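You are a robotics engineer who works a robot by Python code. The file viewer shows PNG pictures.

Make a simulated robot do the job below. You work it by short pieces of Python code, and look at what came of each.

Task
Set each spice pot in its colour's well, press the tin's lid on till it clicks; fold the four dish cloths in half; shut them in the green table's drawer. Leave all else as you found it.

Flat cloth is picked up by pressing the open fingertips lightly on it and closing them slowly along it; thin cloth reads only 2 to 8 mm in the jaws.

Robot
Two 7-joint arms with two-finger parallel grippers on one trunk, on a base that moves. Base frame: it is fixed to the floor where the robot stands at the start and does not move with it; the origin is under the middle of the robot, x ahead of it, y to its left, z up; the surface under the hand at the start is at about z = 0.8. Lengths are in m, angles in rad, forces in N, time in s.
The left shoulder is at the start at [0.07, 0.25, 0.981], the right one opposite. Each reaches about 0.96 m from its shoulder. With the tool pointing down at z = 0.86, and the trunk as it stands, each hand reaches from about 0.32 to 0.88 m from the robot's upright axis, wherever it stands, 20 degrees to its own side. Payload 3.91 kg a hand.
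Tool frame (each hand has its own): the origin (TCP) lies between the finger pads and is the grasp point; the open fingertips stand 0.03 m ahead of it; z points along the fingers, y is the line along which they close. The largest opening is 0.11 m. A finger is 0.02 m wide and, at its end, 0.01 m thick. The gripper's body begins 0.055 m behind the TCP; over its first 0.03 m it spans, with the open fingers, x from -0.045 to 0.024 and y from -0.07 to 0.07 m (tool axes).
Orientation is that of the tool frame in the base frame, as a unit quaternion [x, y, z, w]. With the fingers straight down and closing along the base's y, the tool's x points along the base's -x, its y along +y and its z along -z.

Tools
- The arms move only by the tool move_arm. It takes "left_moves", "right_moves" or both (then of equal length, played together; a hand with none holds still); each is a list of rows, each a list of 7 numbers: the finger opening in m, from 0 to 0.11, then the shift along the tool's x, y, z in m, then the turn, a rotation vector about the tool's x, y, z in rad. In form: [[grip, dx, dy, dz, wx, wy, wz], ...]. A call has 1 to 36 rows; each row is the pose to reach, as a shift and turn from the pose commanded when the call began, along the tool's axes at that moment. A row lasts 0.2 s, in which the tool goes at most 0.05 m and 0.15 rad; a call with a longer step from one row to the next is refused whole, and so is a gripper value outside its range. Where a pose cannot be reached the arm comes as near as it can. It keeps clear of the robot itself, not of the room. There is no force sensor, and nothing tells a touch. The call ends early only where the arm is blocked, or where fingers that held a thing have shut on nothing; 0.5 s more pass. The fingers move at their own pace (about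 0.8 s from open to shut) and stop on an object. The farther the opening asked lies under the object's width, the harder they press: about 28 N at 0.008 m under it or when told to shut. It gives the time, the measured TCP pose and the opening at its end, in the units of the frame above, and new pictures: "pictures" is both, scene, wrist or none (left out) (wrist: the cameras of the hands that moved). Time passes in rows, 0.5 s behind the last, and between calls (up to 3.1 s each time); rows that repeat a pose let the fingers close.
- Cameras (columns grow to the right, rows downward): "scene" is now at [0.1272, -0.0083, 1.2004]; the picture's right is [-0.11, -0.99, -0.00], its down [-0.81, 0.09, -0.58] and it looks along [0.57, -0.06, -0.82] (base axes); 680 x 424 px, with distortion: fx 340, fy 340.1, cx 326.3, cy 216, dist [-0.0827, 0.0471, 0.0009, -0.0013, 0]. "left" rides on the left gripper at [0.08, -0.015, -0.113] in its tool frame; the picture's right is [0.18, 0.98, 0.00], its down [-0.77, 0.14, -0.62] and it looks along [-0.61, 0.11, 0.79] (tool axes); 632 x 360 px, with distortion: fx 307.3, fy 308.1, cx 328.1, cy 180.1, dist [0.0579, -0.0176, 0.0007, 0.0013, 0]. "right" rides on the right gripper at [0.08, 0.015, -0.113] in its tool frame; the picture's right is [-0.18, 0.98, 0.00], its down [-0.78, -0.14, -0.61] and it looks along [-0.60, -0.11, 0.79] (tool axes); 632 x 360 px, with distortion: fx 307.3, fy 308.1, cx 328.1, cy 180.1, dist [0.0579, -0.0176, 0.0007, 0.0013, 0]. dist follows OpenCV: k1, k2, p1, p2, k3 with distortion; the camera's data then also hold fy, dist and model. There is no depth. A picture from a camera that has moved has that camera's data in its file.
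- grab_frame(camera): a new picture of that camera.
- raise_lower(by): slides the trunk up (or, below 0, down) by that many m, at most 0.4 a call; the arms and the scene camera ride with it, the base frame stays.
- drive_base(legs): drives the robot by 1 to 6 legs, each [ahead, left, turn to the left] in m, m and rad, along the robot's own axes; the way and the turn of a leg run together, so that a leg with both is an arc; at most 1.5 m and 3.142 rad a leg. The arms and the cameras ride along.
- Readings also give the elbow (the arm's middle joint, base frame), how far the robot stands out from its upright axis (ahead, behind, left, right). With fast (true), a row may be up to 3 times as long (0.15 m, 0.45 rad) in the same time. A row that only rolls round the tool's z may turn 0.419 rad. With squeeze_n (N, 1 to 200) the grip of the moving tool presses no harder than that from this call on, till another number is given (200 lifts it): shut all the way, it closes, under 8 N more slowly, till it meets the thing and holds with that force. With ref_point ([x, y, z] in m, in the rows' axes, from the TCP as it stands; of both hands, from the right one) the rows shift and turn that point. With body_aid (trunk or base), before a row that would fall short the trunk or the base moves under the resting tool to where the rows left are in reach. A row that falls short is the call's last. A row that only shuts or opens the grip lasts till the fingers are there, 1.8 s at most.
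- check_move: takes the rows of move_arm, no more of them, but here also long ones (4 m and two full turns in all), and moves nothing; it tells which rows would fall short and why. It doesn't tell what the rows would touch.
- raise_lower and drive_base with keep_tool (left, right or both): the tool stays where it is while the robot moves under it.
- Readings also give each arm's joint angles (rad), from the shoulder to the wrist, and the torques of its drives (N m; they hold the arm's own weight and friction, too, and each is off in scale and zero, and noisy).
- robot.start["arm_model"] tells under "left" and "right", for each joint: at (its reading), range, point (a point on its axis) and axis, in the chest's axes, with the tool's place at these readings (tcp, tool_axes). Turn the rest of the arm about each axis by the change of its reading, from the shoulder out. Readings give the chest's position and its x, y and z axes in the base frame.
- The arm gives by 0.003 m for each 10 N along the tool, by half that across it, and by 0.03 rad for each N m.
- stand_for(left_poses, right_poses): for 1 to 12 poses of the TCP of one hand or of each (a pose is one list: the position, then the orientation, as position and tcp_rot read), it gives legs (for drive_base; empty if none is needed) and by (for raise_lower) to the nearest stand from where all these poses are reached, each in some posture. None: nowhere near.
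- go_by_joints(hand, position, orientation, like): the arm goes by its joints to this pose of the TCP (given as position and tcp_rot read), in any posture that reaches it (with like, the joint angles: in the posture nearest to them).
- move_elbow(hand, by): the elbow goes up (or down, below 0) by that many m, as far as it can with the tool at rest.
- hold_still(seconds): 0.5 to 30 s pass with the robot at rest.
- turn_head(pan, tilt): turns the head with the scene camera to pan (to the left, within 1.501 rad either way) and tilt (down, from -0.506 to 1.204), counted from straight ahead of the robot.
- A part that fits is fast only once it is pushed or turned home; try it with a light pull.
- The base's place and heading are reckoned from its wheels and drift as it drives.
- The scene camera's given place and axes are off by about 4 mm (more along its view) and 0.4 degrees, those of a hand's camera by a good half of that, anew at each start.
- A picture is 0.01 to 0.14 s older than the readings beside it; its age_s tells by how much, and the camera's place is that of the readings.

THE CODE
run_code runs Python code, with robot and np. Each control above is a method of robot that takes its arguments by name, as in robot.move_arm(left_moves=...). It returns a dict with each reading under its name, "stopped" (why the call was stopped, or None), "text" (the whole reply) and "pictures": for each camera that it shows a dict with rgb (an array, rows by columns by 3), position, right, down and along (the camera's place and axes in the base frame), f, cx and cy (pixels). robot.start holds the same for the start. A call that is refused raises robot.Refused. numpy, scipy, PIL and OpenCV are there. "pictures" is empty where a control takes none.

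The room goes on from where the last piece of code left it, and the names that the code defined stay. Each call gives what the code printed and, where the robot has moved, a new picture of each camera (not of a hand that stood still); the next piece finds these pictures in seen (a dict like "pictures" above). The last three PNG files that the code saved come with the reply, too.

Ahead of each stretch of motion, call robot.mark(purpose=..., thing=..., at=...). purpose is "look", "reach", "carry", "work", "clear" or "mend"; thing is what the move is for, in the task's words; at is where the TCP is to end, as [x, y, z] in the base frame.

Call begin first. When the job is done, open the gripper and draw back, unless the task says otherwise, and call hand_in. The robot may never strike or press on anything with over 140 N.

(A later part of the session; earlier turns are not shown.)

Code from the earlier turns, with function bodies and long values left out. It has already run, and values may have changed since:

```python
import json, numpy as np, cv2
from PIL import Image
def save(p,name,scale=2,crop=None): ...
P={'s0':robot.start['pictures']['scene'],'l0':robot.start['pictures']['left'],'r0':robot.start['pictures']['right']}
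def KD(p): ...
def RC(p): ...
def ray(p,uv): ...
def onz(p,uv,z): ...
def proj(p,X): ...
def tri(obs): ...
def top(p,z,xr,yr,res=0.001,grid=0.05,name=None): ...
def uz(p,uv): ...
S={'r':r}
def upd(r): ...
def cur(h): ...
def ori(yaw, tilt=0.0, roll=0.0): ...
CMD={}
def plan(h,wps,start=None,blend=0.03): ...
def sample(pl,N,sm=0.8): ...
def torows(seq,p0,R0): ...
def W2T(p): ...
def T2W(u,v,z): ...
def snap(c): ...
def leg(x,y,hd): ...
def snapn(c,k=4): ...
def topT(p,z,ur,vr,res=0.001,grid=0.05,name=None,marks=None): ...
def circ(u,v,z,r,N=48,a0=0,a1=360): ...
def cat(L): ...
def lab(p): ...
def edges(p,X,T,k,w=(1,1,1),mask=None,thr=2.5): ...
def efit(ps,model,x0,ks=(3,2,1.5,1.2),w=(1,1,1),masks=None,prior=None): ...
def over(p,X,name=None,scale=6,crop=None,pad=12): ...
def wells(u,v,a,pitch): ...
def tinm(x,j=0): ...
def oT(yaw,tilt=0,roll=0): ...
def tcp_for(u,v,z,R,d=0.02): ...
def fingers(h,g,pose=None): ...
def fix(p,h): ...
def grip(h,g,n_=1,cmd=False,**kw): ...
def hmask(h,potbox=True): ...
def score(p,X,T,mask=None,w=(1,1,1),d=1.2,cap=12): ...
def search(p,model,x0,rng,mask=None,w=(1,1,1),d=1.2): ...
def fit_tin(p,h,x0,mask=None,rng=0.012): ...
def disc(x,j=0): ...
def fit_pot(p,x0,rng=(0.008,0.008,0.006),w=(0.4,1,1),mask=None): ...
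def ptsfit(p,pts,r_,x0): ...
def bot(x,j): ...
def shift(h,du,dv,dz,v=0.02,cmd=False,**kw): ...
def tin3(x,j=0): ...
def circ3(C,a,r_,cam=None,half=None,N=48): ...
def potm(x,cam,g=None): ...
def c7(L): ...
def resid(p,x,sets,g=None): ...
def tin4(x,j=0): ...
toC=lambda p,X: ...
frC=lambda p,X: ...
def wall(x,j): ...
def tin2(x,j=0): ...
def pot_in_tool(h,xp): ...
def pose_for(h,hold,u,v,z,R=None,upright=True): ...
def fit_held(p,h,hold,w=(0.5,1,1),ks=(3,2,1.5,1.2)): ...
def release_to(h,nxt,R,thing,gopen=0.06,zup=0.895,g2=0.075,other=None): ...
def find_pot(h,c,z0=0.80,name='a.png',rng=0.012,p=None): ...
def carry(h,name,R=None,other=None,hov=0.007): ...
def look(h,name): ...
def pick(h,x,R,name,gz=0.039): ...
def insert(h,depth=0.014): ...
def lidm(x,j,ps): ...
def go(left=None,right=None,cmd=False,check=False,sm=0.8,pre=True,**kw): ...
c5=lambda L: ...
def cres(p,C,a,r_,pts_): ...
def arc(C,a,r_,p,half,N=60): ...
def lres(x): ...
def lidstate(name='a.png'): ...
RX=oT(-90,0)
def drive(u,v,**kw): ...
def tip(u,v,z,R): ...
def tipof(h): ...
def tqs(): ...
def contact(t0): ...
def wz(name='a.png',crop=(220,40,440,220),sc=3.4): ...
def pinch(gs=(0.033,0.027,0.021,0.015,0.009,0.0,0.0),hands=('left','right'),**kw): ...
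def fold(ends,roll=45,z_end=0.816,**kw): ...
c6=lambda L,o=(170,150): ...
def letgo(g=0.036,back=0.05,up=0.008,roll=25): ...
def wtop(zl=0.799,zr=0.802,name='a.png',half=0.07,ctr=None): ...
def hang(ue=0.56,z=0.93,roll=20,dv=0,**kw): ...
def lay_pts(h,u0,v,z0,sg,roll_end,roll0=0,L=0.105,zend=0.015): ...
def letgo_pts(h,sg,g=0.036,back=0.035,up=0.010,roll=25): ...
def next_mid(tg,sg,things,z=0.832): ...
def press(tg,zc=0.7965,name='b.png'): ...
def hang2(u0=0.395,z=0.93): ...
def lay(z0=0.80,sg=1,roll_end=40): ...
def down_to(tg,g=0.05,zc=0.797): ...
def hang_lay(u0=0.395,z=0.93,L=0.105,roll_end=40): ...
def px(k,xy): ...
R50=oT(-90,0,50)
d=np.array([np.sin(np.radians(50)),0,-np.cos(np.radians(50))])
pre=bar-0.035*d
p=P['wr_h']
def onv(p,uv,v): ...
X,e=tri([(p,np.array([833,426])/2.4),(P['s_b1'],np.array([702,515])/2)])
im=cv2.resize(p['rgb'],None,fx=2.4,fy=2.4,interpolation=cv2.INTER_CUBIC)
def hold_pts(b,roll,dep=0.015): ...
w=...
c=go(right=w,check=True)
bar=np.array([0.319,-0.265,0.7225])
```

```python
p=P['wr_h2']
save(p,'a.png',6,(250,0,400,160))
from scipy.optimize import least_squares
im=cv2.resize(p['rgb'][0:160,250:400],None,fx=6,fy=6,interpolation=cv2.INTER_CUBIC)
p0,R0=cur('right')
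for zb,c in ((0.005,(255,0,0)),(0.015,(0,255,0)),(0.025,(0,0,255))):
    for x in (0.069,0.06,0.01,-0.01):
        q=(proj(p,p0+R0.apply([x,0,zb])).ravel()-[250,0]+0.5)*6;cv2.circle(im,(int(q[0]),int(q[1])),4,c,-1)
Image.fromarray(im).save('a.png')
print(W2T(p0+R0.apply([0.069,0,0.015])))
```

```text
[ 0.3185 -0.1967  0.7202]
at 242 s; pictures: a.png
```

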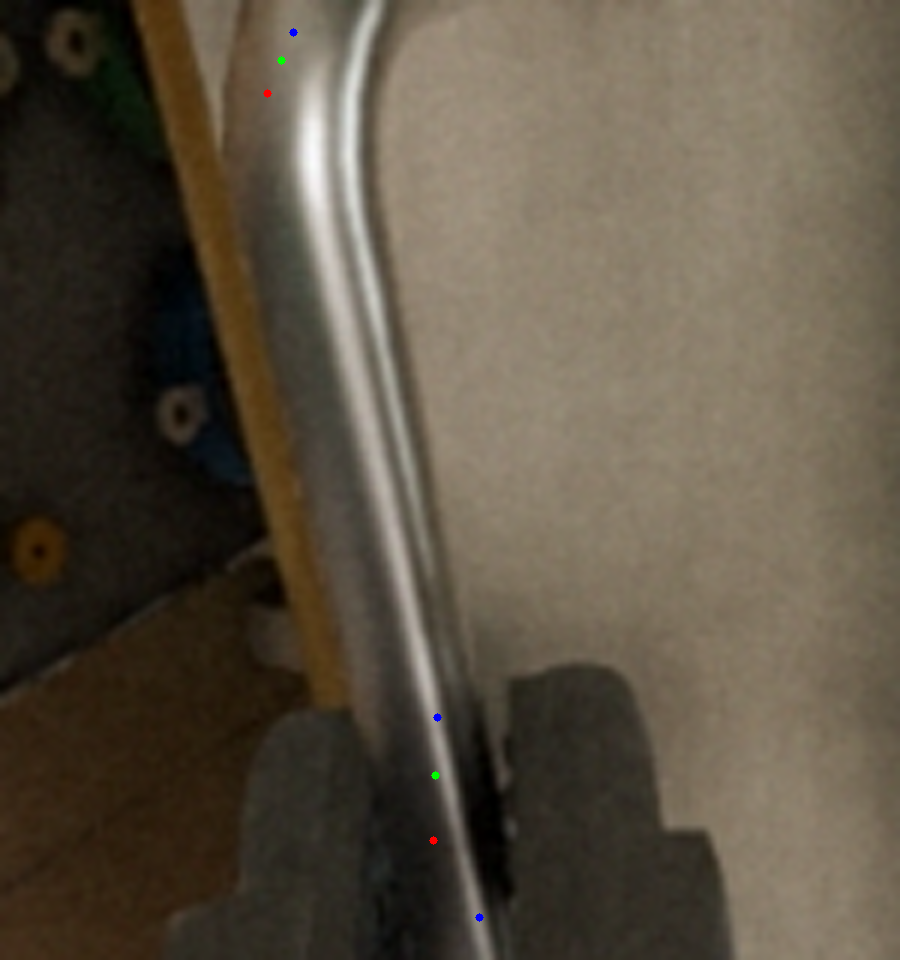

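```python
bar=np.array([0.318,-0.2657,0.7200])
robot.mark(purpose='work',thing="green table's drawer",at=list(hold_pts(bar-[0.18,0,0],15)['p']))
r=go(right=[dict(**hold_pts(bar-[0.02,0,0],50),v=0.008)]+[dict(**hold_pts(bar-[x,0,0],r_),v=v_,w=0.07) for x,r_,v_ in ((0.05,46,0.015),(0.12,30,0.02),(0.165,18,0.016),(0.18,15,0.008))],sm=0.5)
print(r['stopped'],tipof('right'),S['r']['right_joint torques'])
P['s_d1']=snap('scene');save(P['s_d1'],'a.png',2)
```

```text
right N 14 t 245.4 at [ 0.2267 -0.1981  0.7396] uv [ 0.1424 -0.2653  0.7396] err mm [7.6 3.3 5.1] rot [ 0.011 -0.032  0.002] grip 0.0098 elbow [ 0.2509 -0.5656  1.0609]
None [ 0.1511 -0.2653  0.7109] [10.1, -4.75, 2.67, 12.58, 2.85, -2.26, 0.39]
at 245 s; pictures: scene, right, a.png
```

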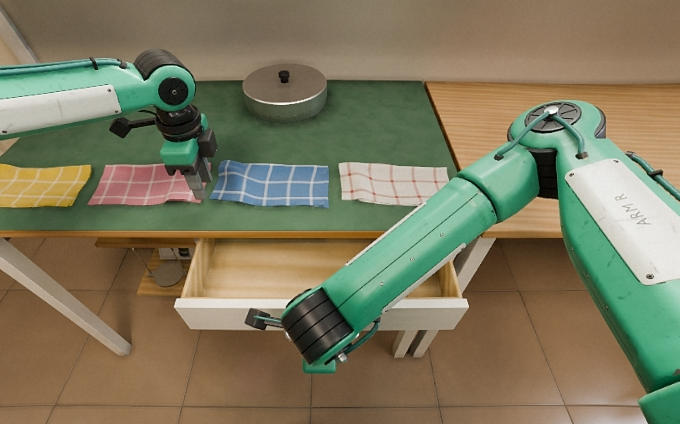

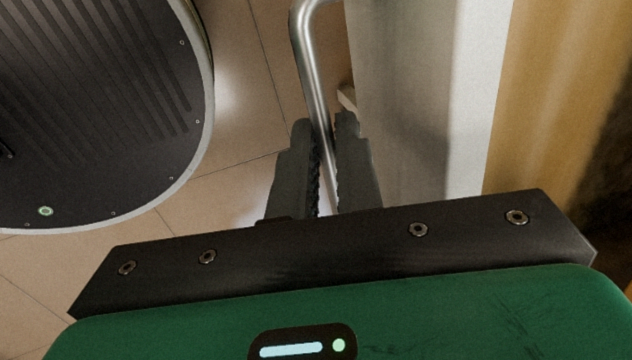

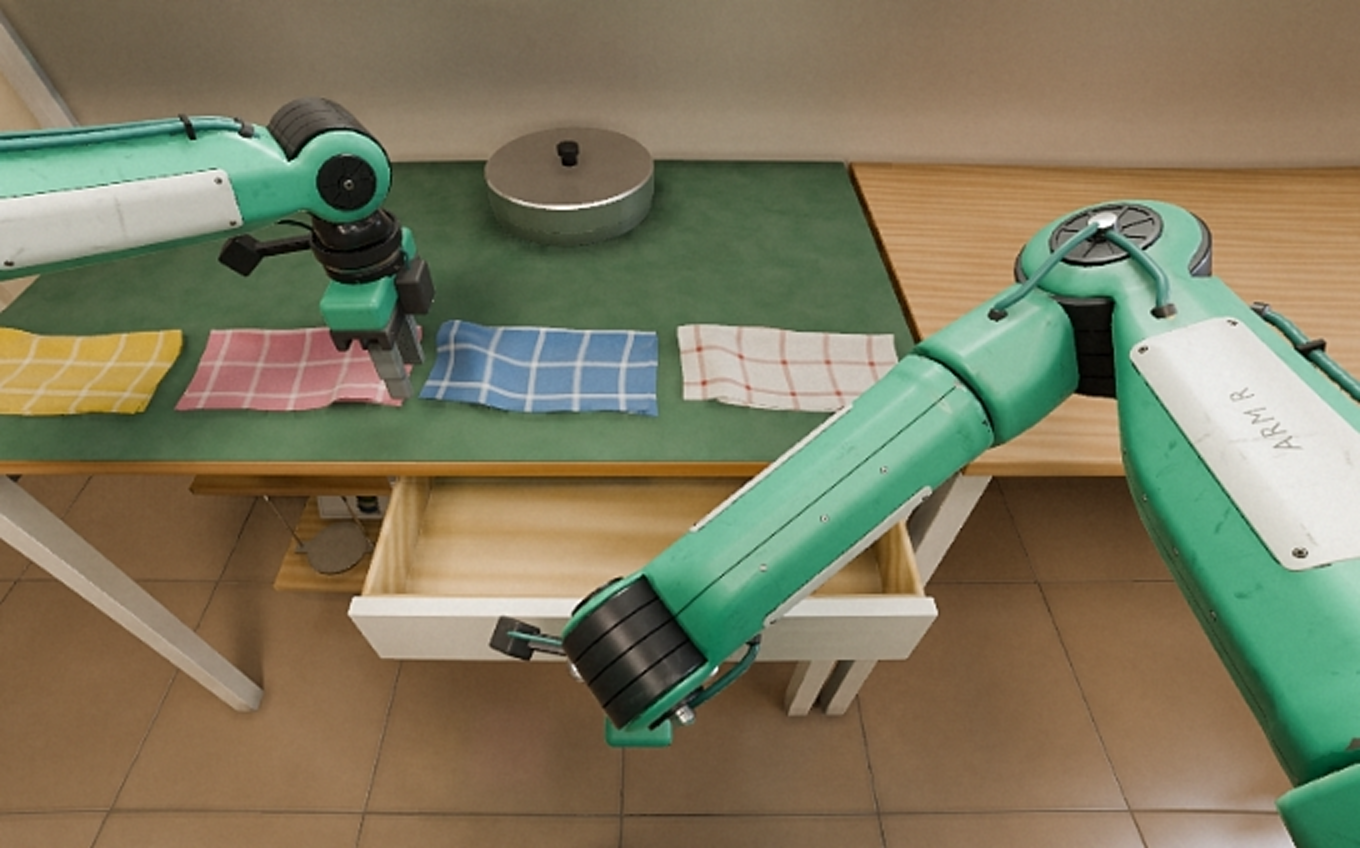

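```python
p=P['s_d1'];save(p,'a.png',5,(165,225,485,345))
pl=fix(snap('left'),'left');P['wl_d1']=pl;save(pl,'b.png',2.4)
pr=fix(snap('right'),'right');P['wr_d1']=pr
for nm,uv,z in [('front top L near',(349,615),0.765),('front top L far',(353,597),0.765),('front top R near',(937,615),0.765),('front top R far',(932,597),0.765),('front bottom L',(381,658),0.68),('front bottom R',(907,659),0.68)]:
    print(nm,W2T(onz(p,np.array(uv)/2,z)))
```

```text
front top L near [ 0.1861 -0.0033  0.765 ]
front top L far [ 0.2038 -0.0019  0.765 ]
front top R near [ 0.188  -0.5272  0.765 ]
front top R far [ 0.2057 -0.5272  0.765 ]
front bottom L [ 0.182  -0.0069  0.68  ]
front bottom R [ 0.1827 -0.5236  0.68  ]
at 245 s; pictures: a.png, b.png
```

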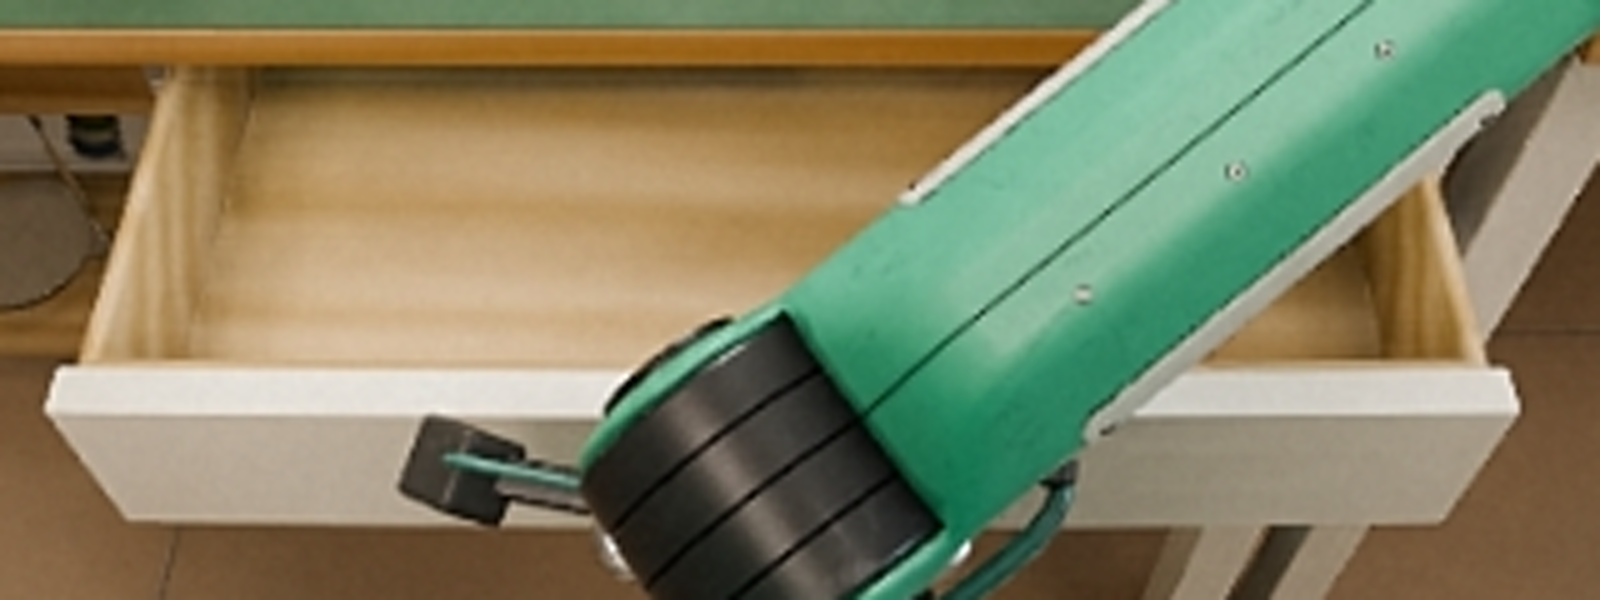

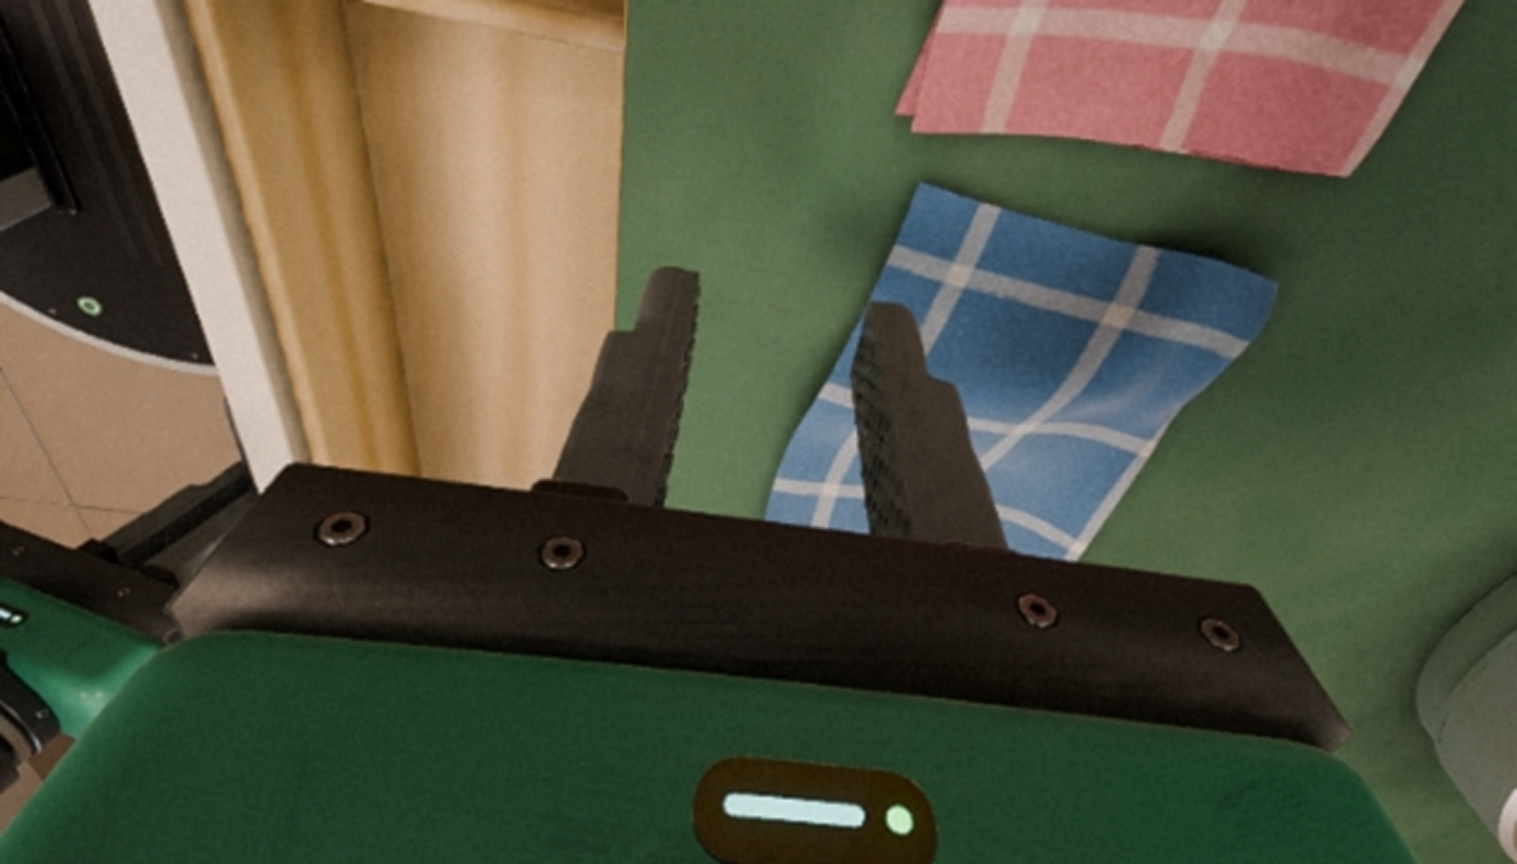

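```python
p=P['s_d1'];pl=P['wl_d1']
f5=lambda x,y:np.array([165+(x+0.5)/5-0.5,225+(y+0.5)/5-0.5])
for z in (0.75,0.755,0.76):
    print(z,'side top inner L',W2T(onz(p,f5(100,362),z)),W2T(onz(p,f5(188,70),z)),'outer',W2T(onz(p,f5(82,362),z)),'R inner',W2T(onz(p,f5(1470,362),z)))
for z in (0.68,0.69,0.70):
    print(z,'floor L',W2T(onz(p,f5(185,362),z)),W2T(onz(p,f5(255,72),z)),'R',W2T(onz(p,f5(1385,358),z)))
    print('   wrist floor/front line',W2T(onz(pl,np.array([350,25])/2.4,z)),W2T(onz(pl,np.array([420,470])/2.4,z)),'floor/side',W2T(onz(pl,np.array([615,50])/2.4,z)))
for z in (0.755,0.76,0.765,0.77):
    print(z,'wrist front top',W2T(onz(pl,np.array([85,0])/2.4,z)),W2T(onz(pl,np.array([150,0])/2.4,z)),W2T(onz(pl,np.array([255,485])/2.4,z)),W2T(onz(pl,np.array([295,460])/2.4,z)))
print('table edge',W2T(onz(pl,np.array([622,100])/2.4,0.798)))
im=cv2.resize(p['rgb'][230:262,195:375],None,fx=8,fy=8,interpolation=cv2.INTER_CUBIC)
Image.fromarray(np.clip((im.astype(float)-40)*1.7,0,255).astype(np.uint8)).save('a.png')
save(P['s0'],'b.png',6,(180,240,400,330));save(P['s21'],'c.png',6,(440,290,680,380))
```

```text
0.75 side top inner L [ 0.2148 -0.009   0.75  ] [ 0.3516 -0.0096  0.75  ] outer [ 0.2147 -0.0022  0.75  ] R inner [ 0.2167 -0.5207  0.75  ]
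0.755 side top inner L [ 0.2122 -0.0113  0.755 ] [ 0.3478 -0.0119  0.755 ] outer [ 0.2121 -0.0046  0.755 ] R inner [ 0.214  -0.5185  0.755 ]
0.76 side top inner L [ 0.2096 -0.0136  0.76  ] [ 0.344  -0.0142  0.76  ] outer [ 0.2095 -0.0069  0.76  ] R inner [ 0.2114 -0.5164  0.76  ]
0.68 floor L [ 0.2517 -0.0126  0.68  ] [ 0.4037 -0.0097  0.68  ] R [ 0.2553 -0.5151  0.68  ]
   wrist floor/front line [ 0.2128 -0.044   0.68  ] [ 0.2103 -0.2767  0.68  ] floor/side [ 0.3138 -0.0329  0.68  ]
0.69 floor L [ 0.2465 -0.0167  0.69  ] [ 0.3961 -0.0139  0.69  ] R [ 0.2501 -0.5114  0.69  ]
   wrist floor/front line [ 0.2177 -0.0414  0.69  ] [ 0.2152 -0.267   0.69  ] floor/side [ 0.3156 -0.0306  0.69  ]
0.7 floor L [ 0.2413 -0.0208  0.7   ] [ 0.3886 -0.018   0.7   ] R [ 0.2448 -0.5076  0.7   ]
   wrist floor/front line [ 0.2225 -0.0387  0.7   ] [ 0.2201 -0.2572  0.7   ] floor/side [ 0.3173 -0.0283  0.7   ]
0.755 wrist front top [ 0.1752 -0.0324  0.755 ] [ 0.1936 -0.0288  0.755 ] [ 0.1742 -0.2261  0.755 ] [ 0.1947 -0.2073  0.755 ]
0.76 wrist front top [ 0.1791 -0.0309  0.76  ] [ 0.1971 -0.0274  0.76  ] [ 0.1781 -0.2208  0.76  ] [ 0.1982 -0.2024  0.76  ]
0.765 wrist front top [ 0.183  -0.0295  0.765 ] [ 0.2007 -0.026   0.765 ] [ 0.182  -0.2155  0.765 ] [ 0.2017 -0.1974  0.765 ]
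0.77 wrist front top [ 0.1869 -0.028   0.77  ] [ 0.2042 -0.0246  0.77  ] [ 0.1859 -0.2102  0.77  ] [ 0.2052 -0.1925  0.77  ]
table edge [ 0.3368 -0.0172  0.798 ]
at 245 s; pictures: a.png, b.png, c.png
```

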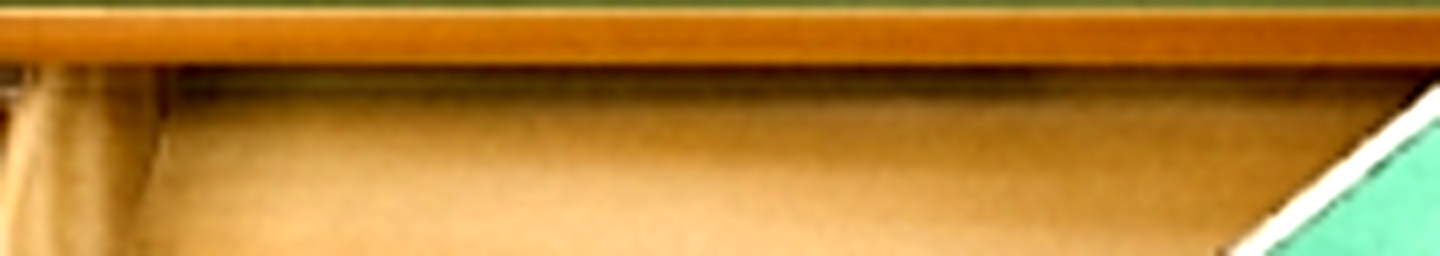

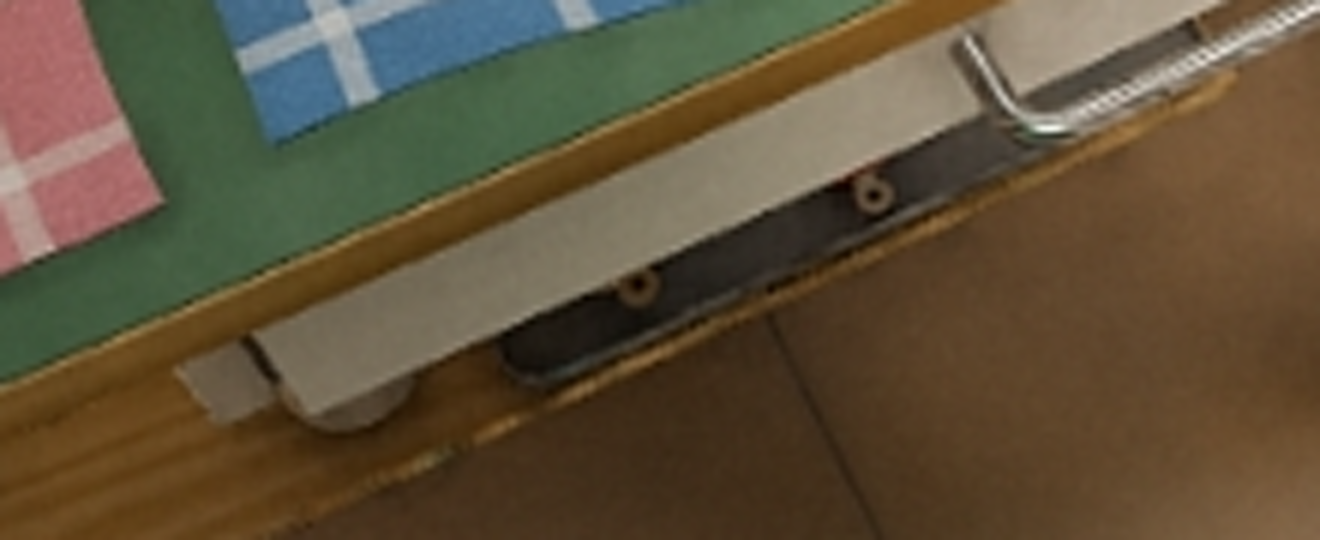

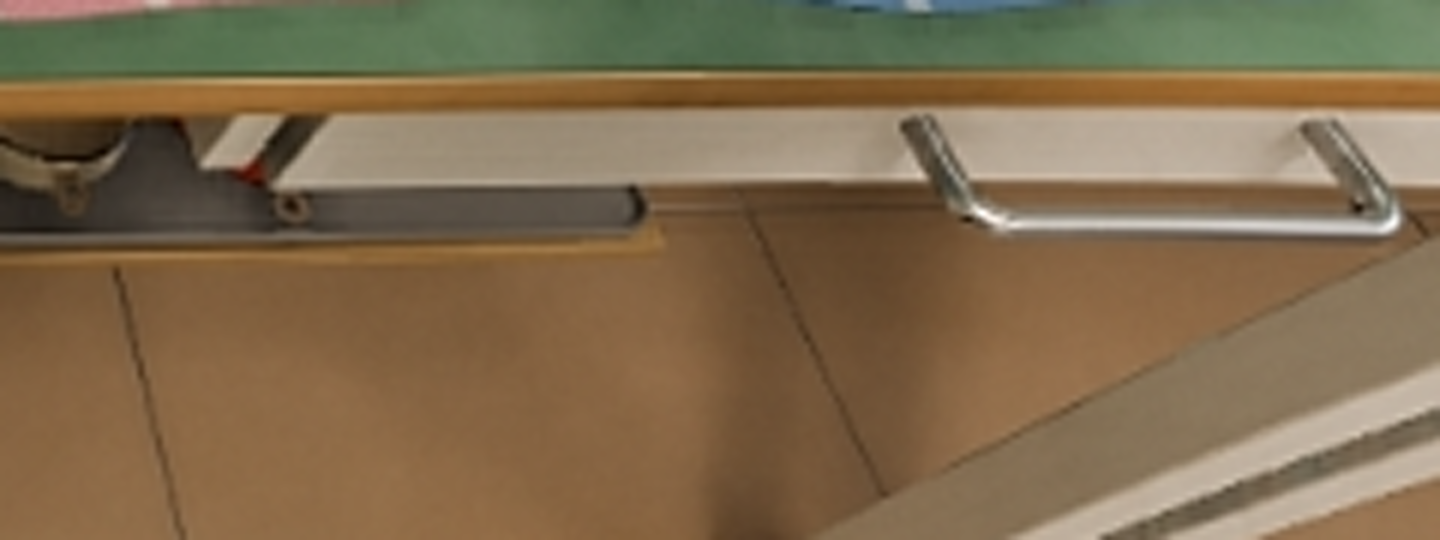

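```python
u0=tipof('right')[0]
robot.mark(purpose='work',thing="green table's drawer",at=list(CMD['right'][0]+T2W(-0.005,0,0.002)))
r=go(right=[dict(p=CMD['right'][0]+T2W(-0.005,0,0.002),n=2)],cmd=True)
print('moved',u0-tipof('right')[0],r['right_joint torques'])
p=snap('scene');save(p,'a.png',5,(165,225,485,345))
```

```text
right N 2 t 246.1 at [ 0.2225 -0.1998  0.74  ] uv [ 0.1379 -0.2654  0.74  ] err mm [8.1 3.4 3.5] rot [ 0.011 -0.032  0.002] grip 0.0098 elbow [ 0.2516 -0.5636  1.0591]
moved 0.00452962791850417 [12.3, -4.14, 3.84, 13.04, 2.71, -2.06, 0.3]
at 246 s; pictures: scene, right, a.png
```

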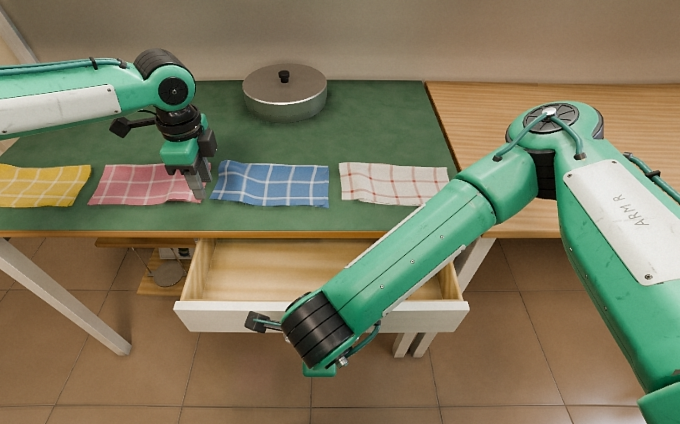

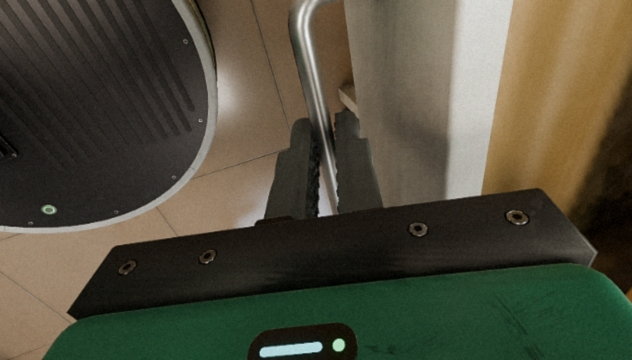

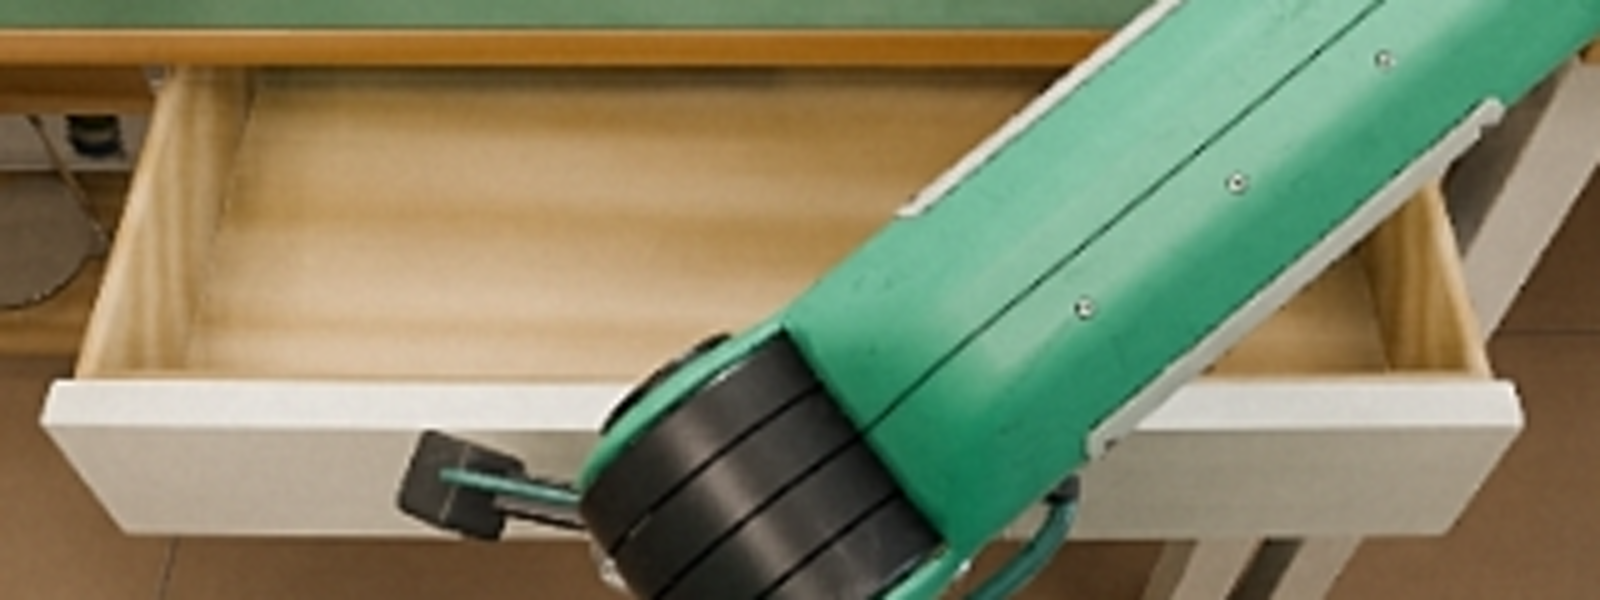

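```python
bar=np.array([0.318,-0.2657,0.7225])
robot.mark(purpose='work',thing="green table's drawer",at=list(hold_pts(bar-[0.30,0,0],5)['p']))
for x,r_ in ((0.215,12),(0.245,9),(0.274,7),(0.302,5)):
    r=go(right=[dict(**hold_pts(bar-[x,0,0],r_),v=0.012)],cmd=True,quiet=True)
    lag=W2T(cur('right')[0]-CMD['right'][0]);print(x,tipof('right'),lag*1000,r['right_joint torques'],r['right_grip_width'],r['stopped'])
    if lag[0]>0.012 or r['stopped']: break
P['s_d2']=snap('scene');save(P['s_d2'],'a.png',2)
```

```text
0.215 [ 0.1154 -0.265   0.7113] [8.4072 0.6723 3.2278] [12.38, -4.03, 3.81, 12.52, 2.35, -2.1, 0.34] 0.0098 None
0.245 [ 0.0841 -0.2651  0.7119] [7.8246 0.6725 4.0847] [10.77, -4.53, 2.87, 11.31, 2.56, -2.33, 0.35] 0.0098 None
0.274 [ 0.0547 -0.265   0.712 ] [7.9237 0.7763 4.2118] [9.78, -4.68, 3.01, 11.69, 2.2, -2.47, 0.4] 0.0098 None
0.302 [ 0.0253 -0.265   0.7119] [7.1022 0.529  4.2571] [9.72, -4.24, 2.42, 10.04, 2.13, -2.61, 0.24] 0.0098 None
at 250 s; pictures: scene, right, a.png
```

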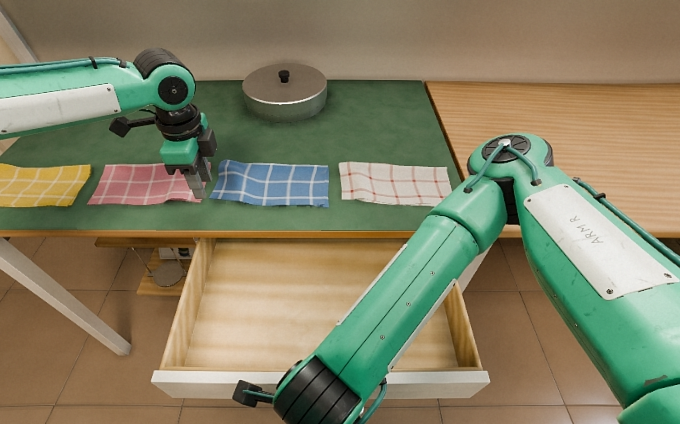

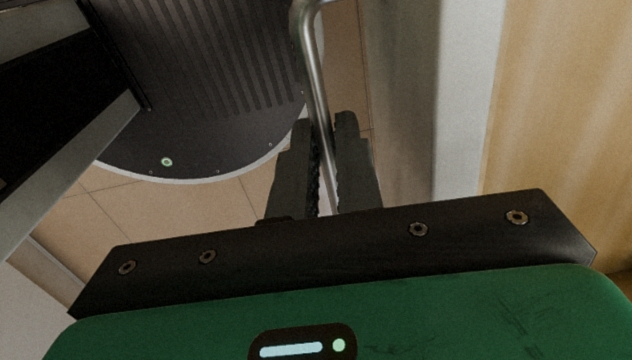

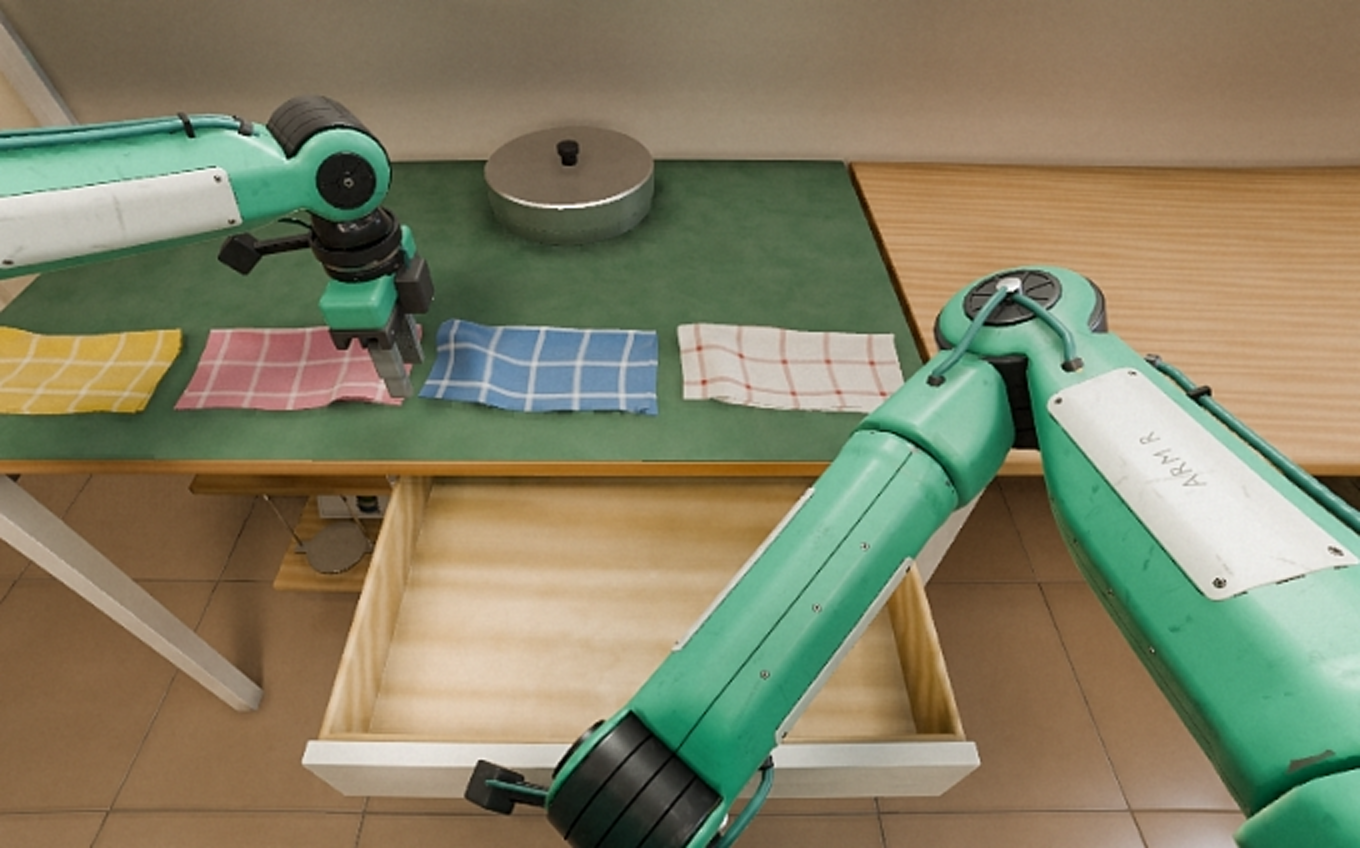

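```python
p0,R0=cur('right');s0=tipof('right')
robot.mark(purpose='clear',thing="green table's drawer",at=list(tip(s0[0],s0[1],0.80,RX)))
Rr=oT(-90,0,5)
go(right=[dict(p=tip(s0[0]-0.001,s0[1],s0[2],Rr),R=Rr,g=0.008,n=1),dict(g=0.028,n=2),dict(p=tip(s0[0]-0.004,s0[1],0.775,Rr),v=0.03)],cmd=True,sm=0.2)
RS=oT(-90,0,-3)
robot.mark(purpose='reach',thing='blue dish cloth',at=list(tip(0.511,-0.255,0.80,RS)))
go(right=[dict(p=tip(0.06,-0.265,0.825,RX),R=RX),dict(p=tip(0.25,-0.26,0.865,RX),v=0.046),dict(p=tip(0.46,-0.256,0.86,RX),g=0.038,v=0.046),dict(p=tip(0.511,-0.255,0.835,RS),R=RS,v=0.03)],
   left=[dict(n=8),dict(p=tip(0.49,-0.055,0.86,RX),R=RX,g=0.038,v=0.03),dict(p=tip(0.523,-0.06,0.835,RS),R=RS,v=0.02)])
P['s_d3']=snap('scene')
wtop(0.803,0.803,'b.png',half=0.07)
wz('a.png')
```

```text
right N 6 t 252.7 at [ 0.1112 -0.2402  0.8045] uv [ 0.0195 -0.264   0.8045] err mm [ 0.3  1.3 -0.4] rot [ 0.013  0.001 -0.005] grip 0.0276 elbow [ 0.2526 -0.53    1.055 ]
left N 14 t 256.6 at [0.5118 0.1293 0.8649] uv [ 0.5245 -0.0593  0.8649] err mm [-0.3  0.7 -0.1] rot [ 0.002 -0.003  0.002] grip 0.0388 elbow [0.2192 0.1367 1.109 ]
right N 14 t 256.6 at [ 0.5682 -0.057   0.8654] uv [ 0.5117 -0.2535  0.8654] err mm [-1.3  1.1  0.4] rot [-0.007 -0.005  0.005] grip 0.0378 elbow [ 0.2542 -0.5145  1.084 ]
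at 257 s; pictures: scene, right, left, b.png, a.png
```

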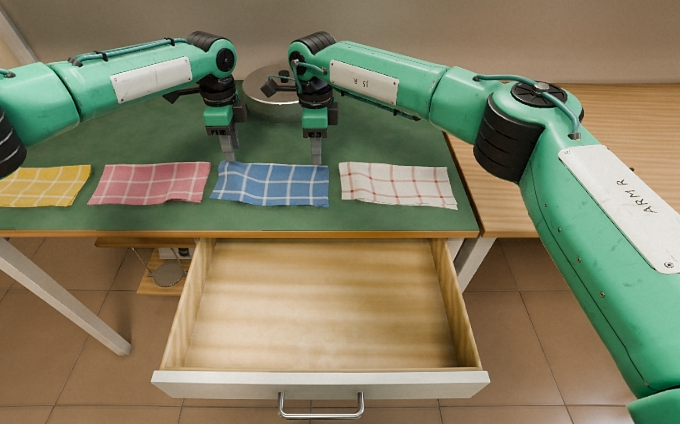

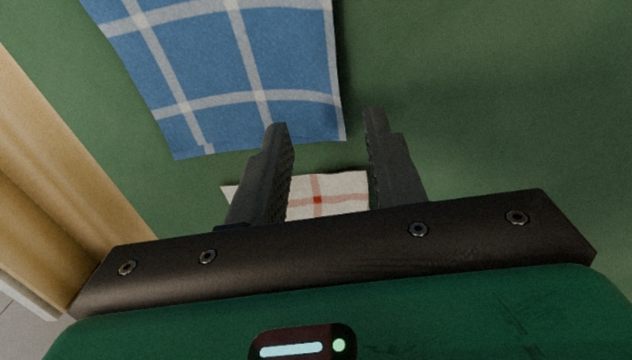

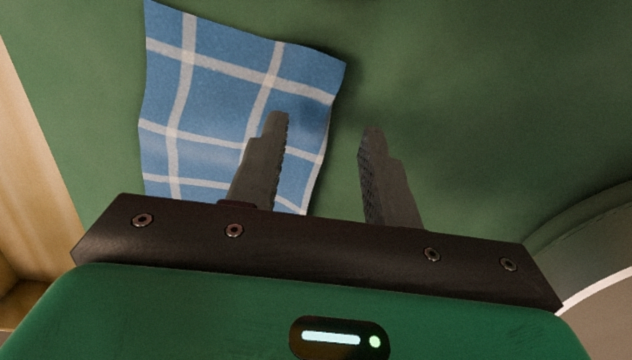

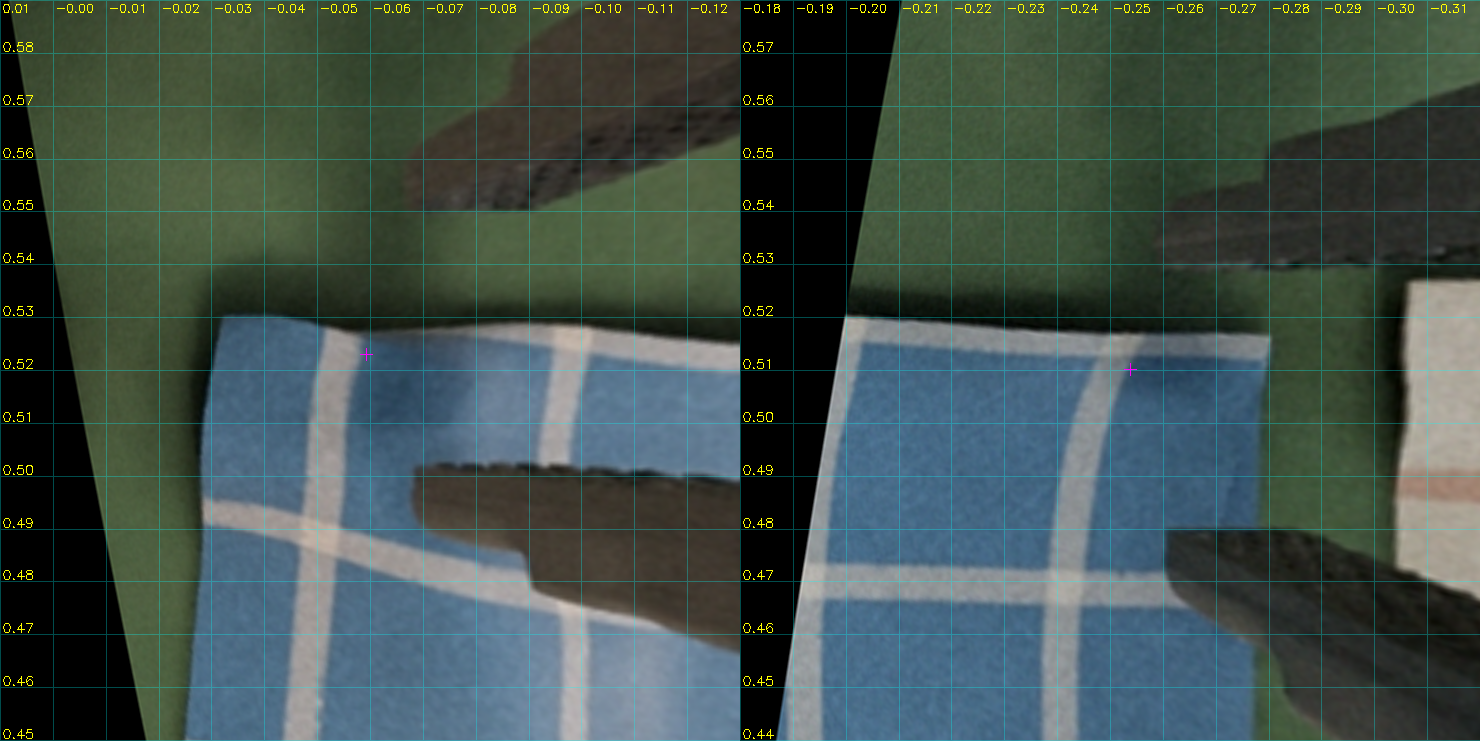

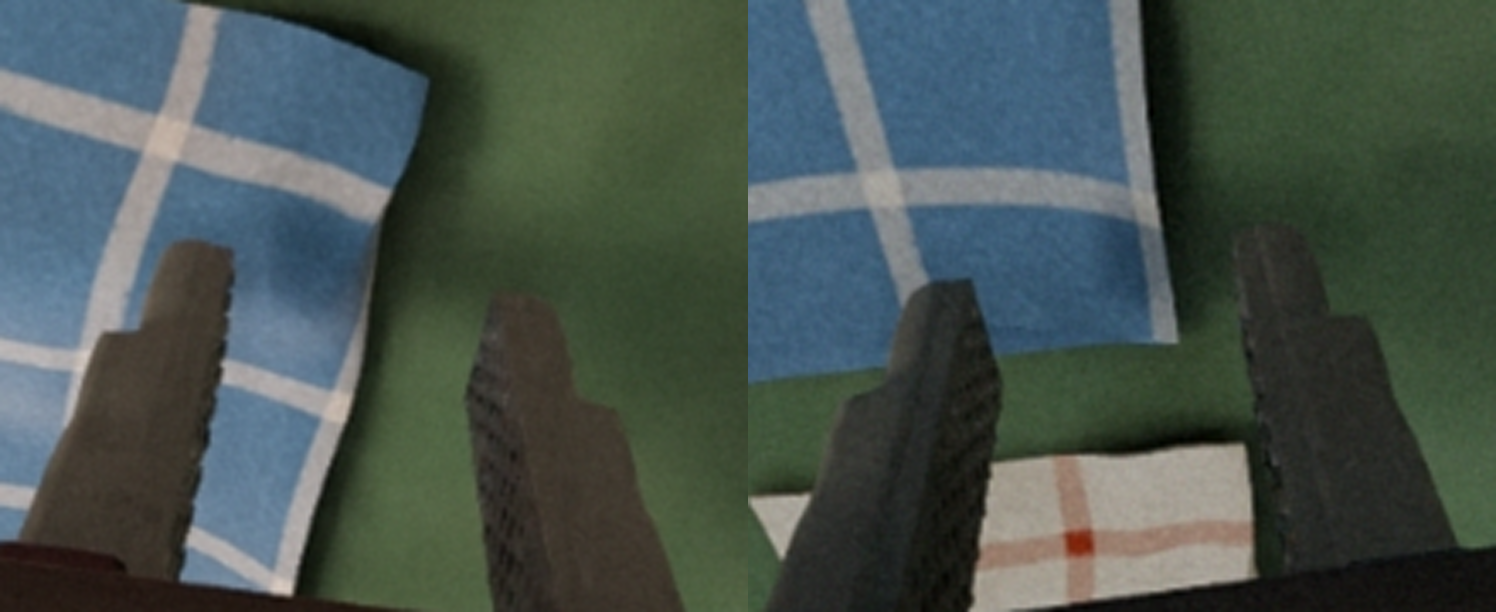

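```python
def sc_pose(un,v,zn,g):
    ro=max(-8,-np.degrees(np.arcsin(0.0022/(g+0.006))));R=oT(-90,0,ro);a=np.radians(ro)
    return dict(p=tip(un+g/2*np.cos(a),v,zn+g/2*np.sin(a),R),R=R,g=g)
def sc_down(N,g=0.038,zn=0.798):
    ZN.update({h:zn for h in N})
    go(**{h:[dict(**sc_pose(*N[h],zn+0.013,g),v=0.016),dict(**sc_pose(*N[h],zn,g),v=0.006)] for h in N},sm=0.3,quiet=True)
    ez={h:cur(h)[0][2]-CMD[h][0][2] for h in N};print({h:(tipof(h),round(ez[h]*1000,1)) for h in N})
    if min(ez.values())<0.0012:
        for h in N: ZN[h]-=max(0,0.0022-max(ez[h],-0.0005))
        go(**{h:[dict(**sc_pose(*N[h],ZN[h],g),n=1)] for h in N},cmd=True,quiet=True)
        ez={h:cur(h)[0][2]-CMD[h][0][2] for h in N};print({h:(tipof(h),round(ez[h]*1000,1)) for h in N})
    return min(ez.values())>=0.001
def sc_close(N,gs):
    r=go(**{h:[dict(sc_pose(*N[h],ZN[h],max(g,0.003)),g=g,n=1) for g in gs] for h in N},cmd=True,sm=0.0,quiet=True)
    print({h:(tipof(h),round((cur(h)[0][2]-CMD[h][0][2])*1000,1),r[h+'_grip_width']) for h in N});return r
ZN={}
N={'left':(0.507,-0.064),'right':(0.497,-0.254)}
robot.mark(purpose='reach',thing='blue dish cloth',at=list(sc_pose(*N['left'],0.798,0.038)['p']))
ok=sc_down(N)
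wz('c.png')
if ok:
    robot.mark(purpose='work',thing='blue dish cloth',at=list(sc_pose(*N['left'],0.798,0.003)['p']))
    sc_close(N,(0.033,0.028,0.023,0.018,0.013))
wz('a.png',(260,70,400,190),5.3)
wtop(0.803,0.803,'b.png',half=0.12)
```

```text
{'left': (array([ 0.5265, -0.0642,  0.7986]), np.float64(1.6)), 'right': (array([ 0.5164, -0.2536,  0.7981]), np.float64(1.1))}
{'left': (array([ 0.5265, -0.0642,  0.7986]), np.float64(2.2)), 'right': (array([ 0.5165, -0.2536,  0.798 ]), np.float64(2.1))}
{'left': (array([ 0.5155, -0.0645,  0.7989]), np.float64(2.3), 0.0133), 'right': (array([ 0.5063, -0.254 ,  0.7986]), np.float64(2.5), 0.0126)}
at 260 s; pictures: scene, right, left, c.png, a.png, b.png
```

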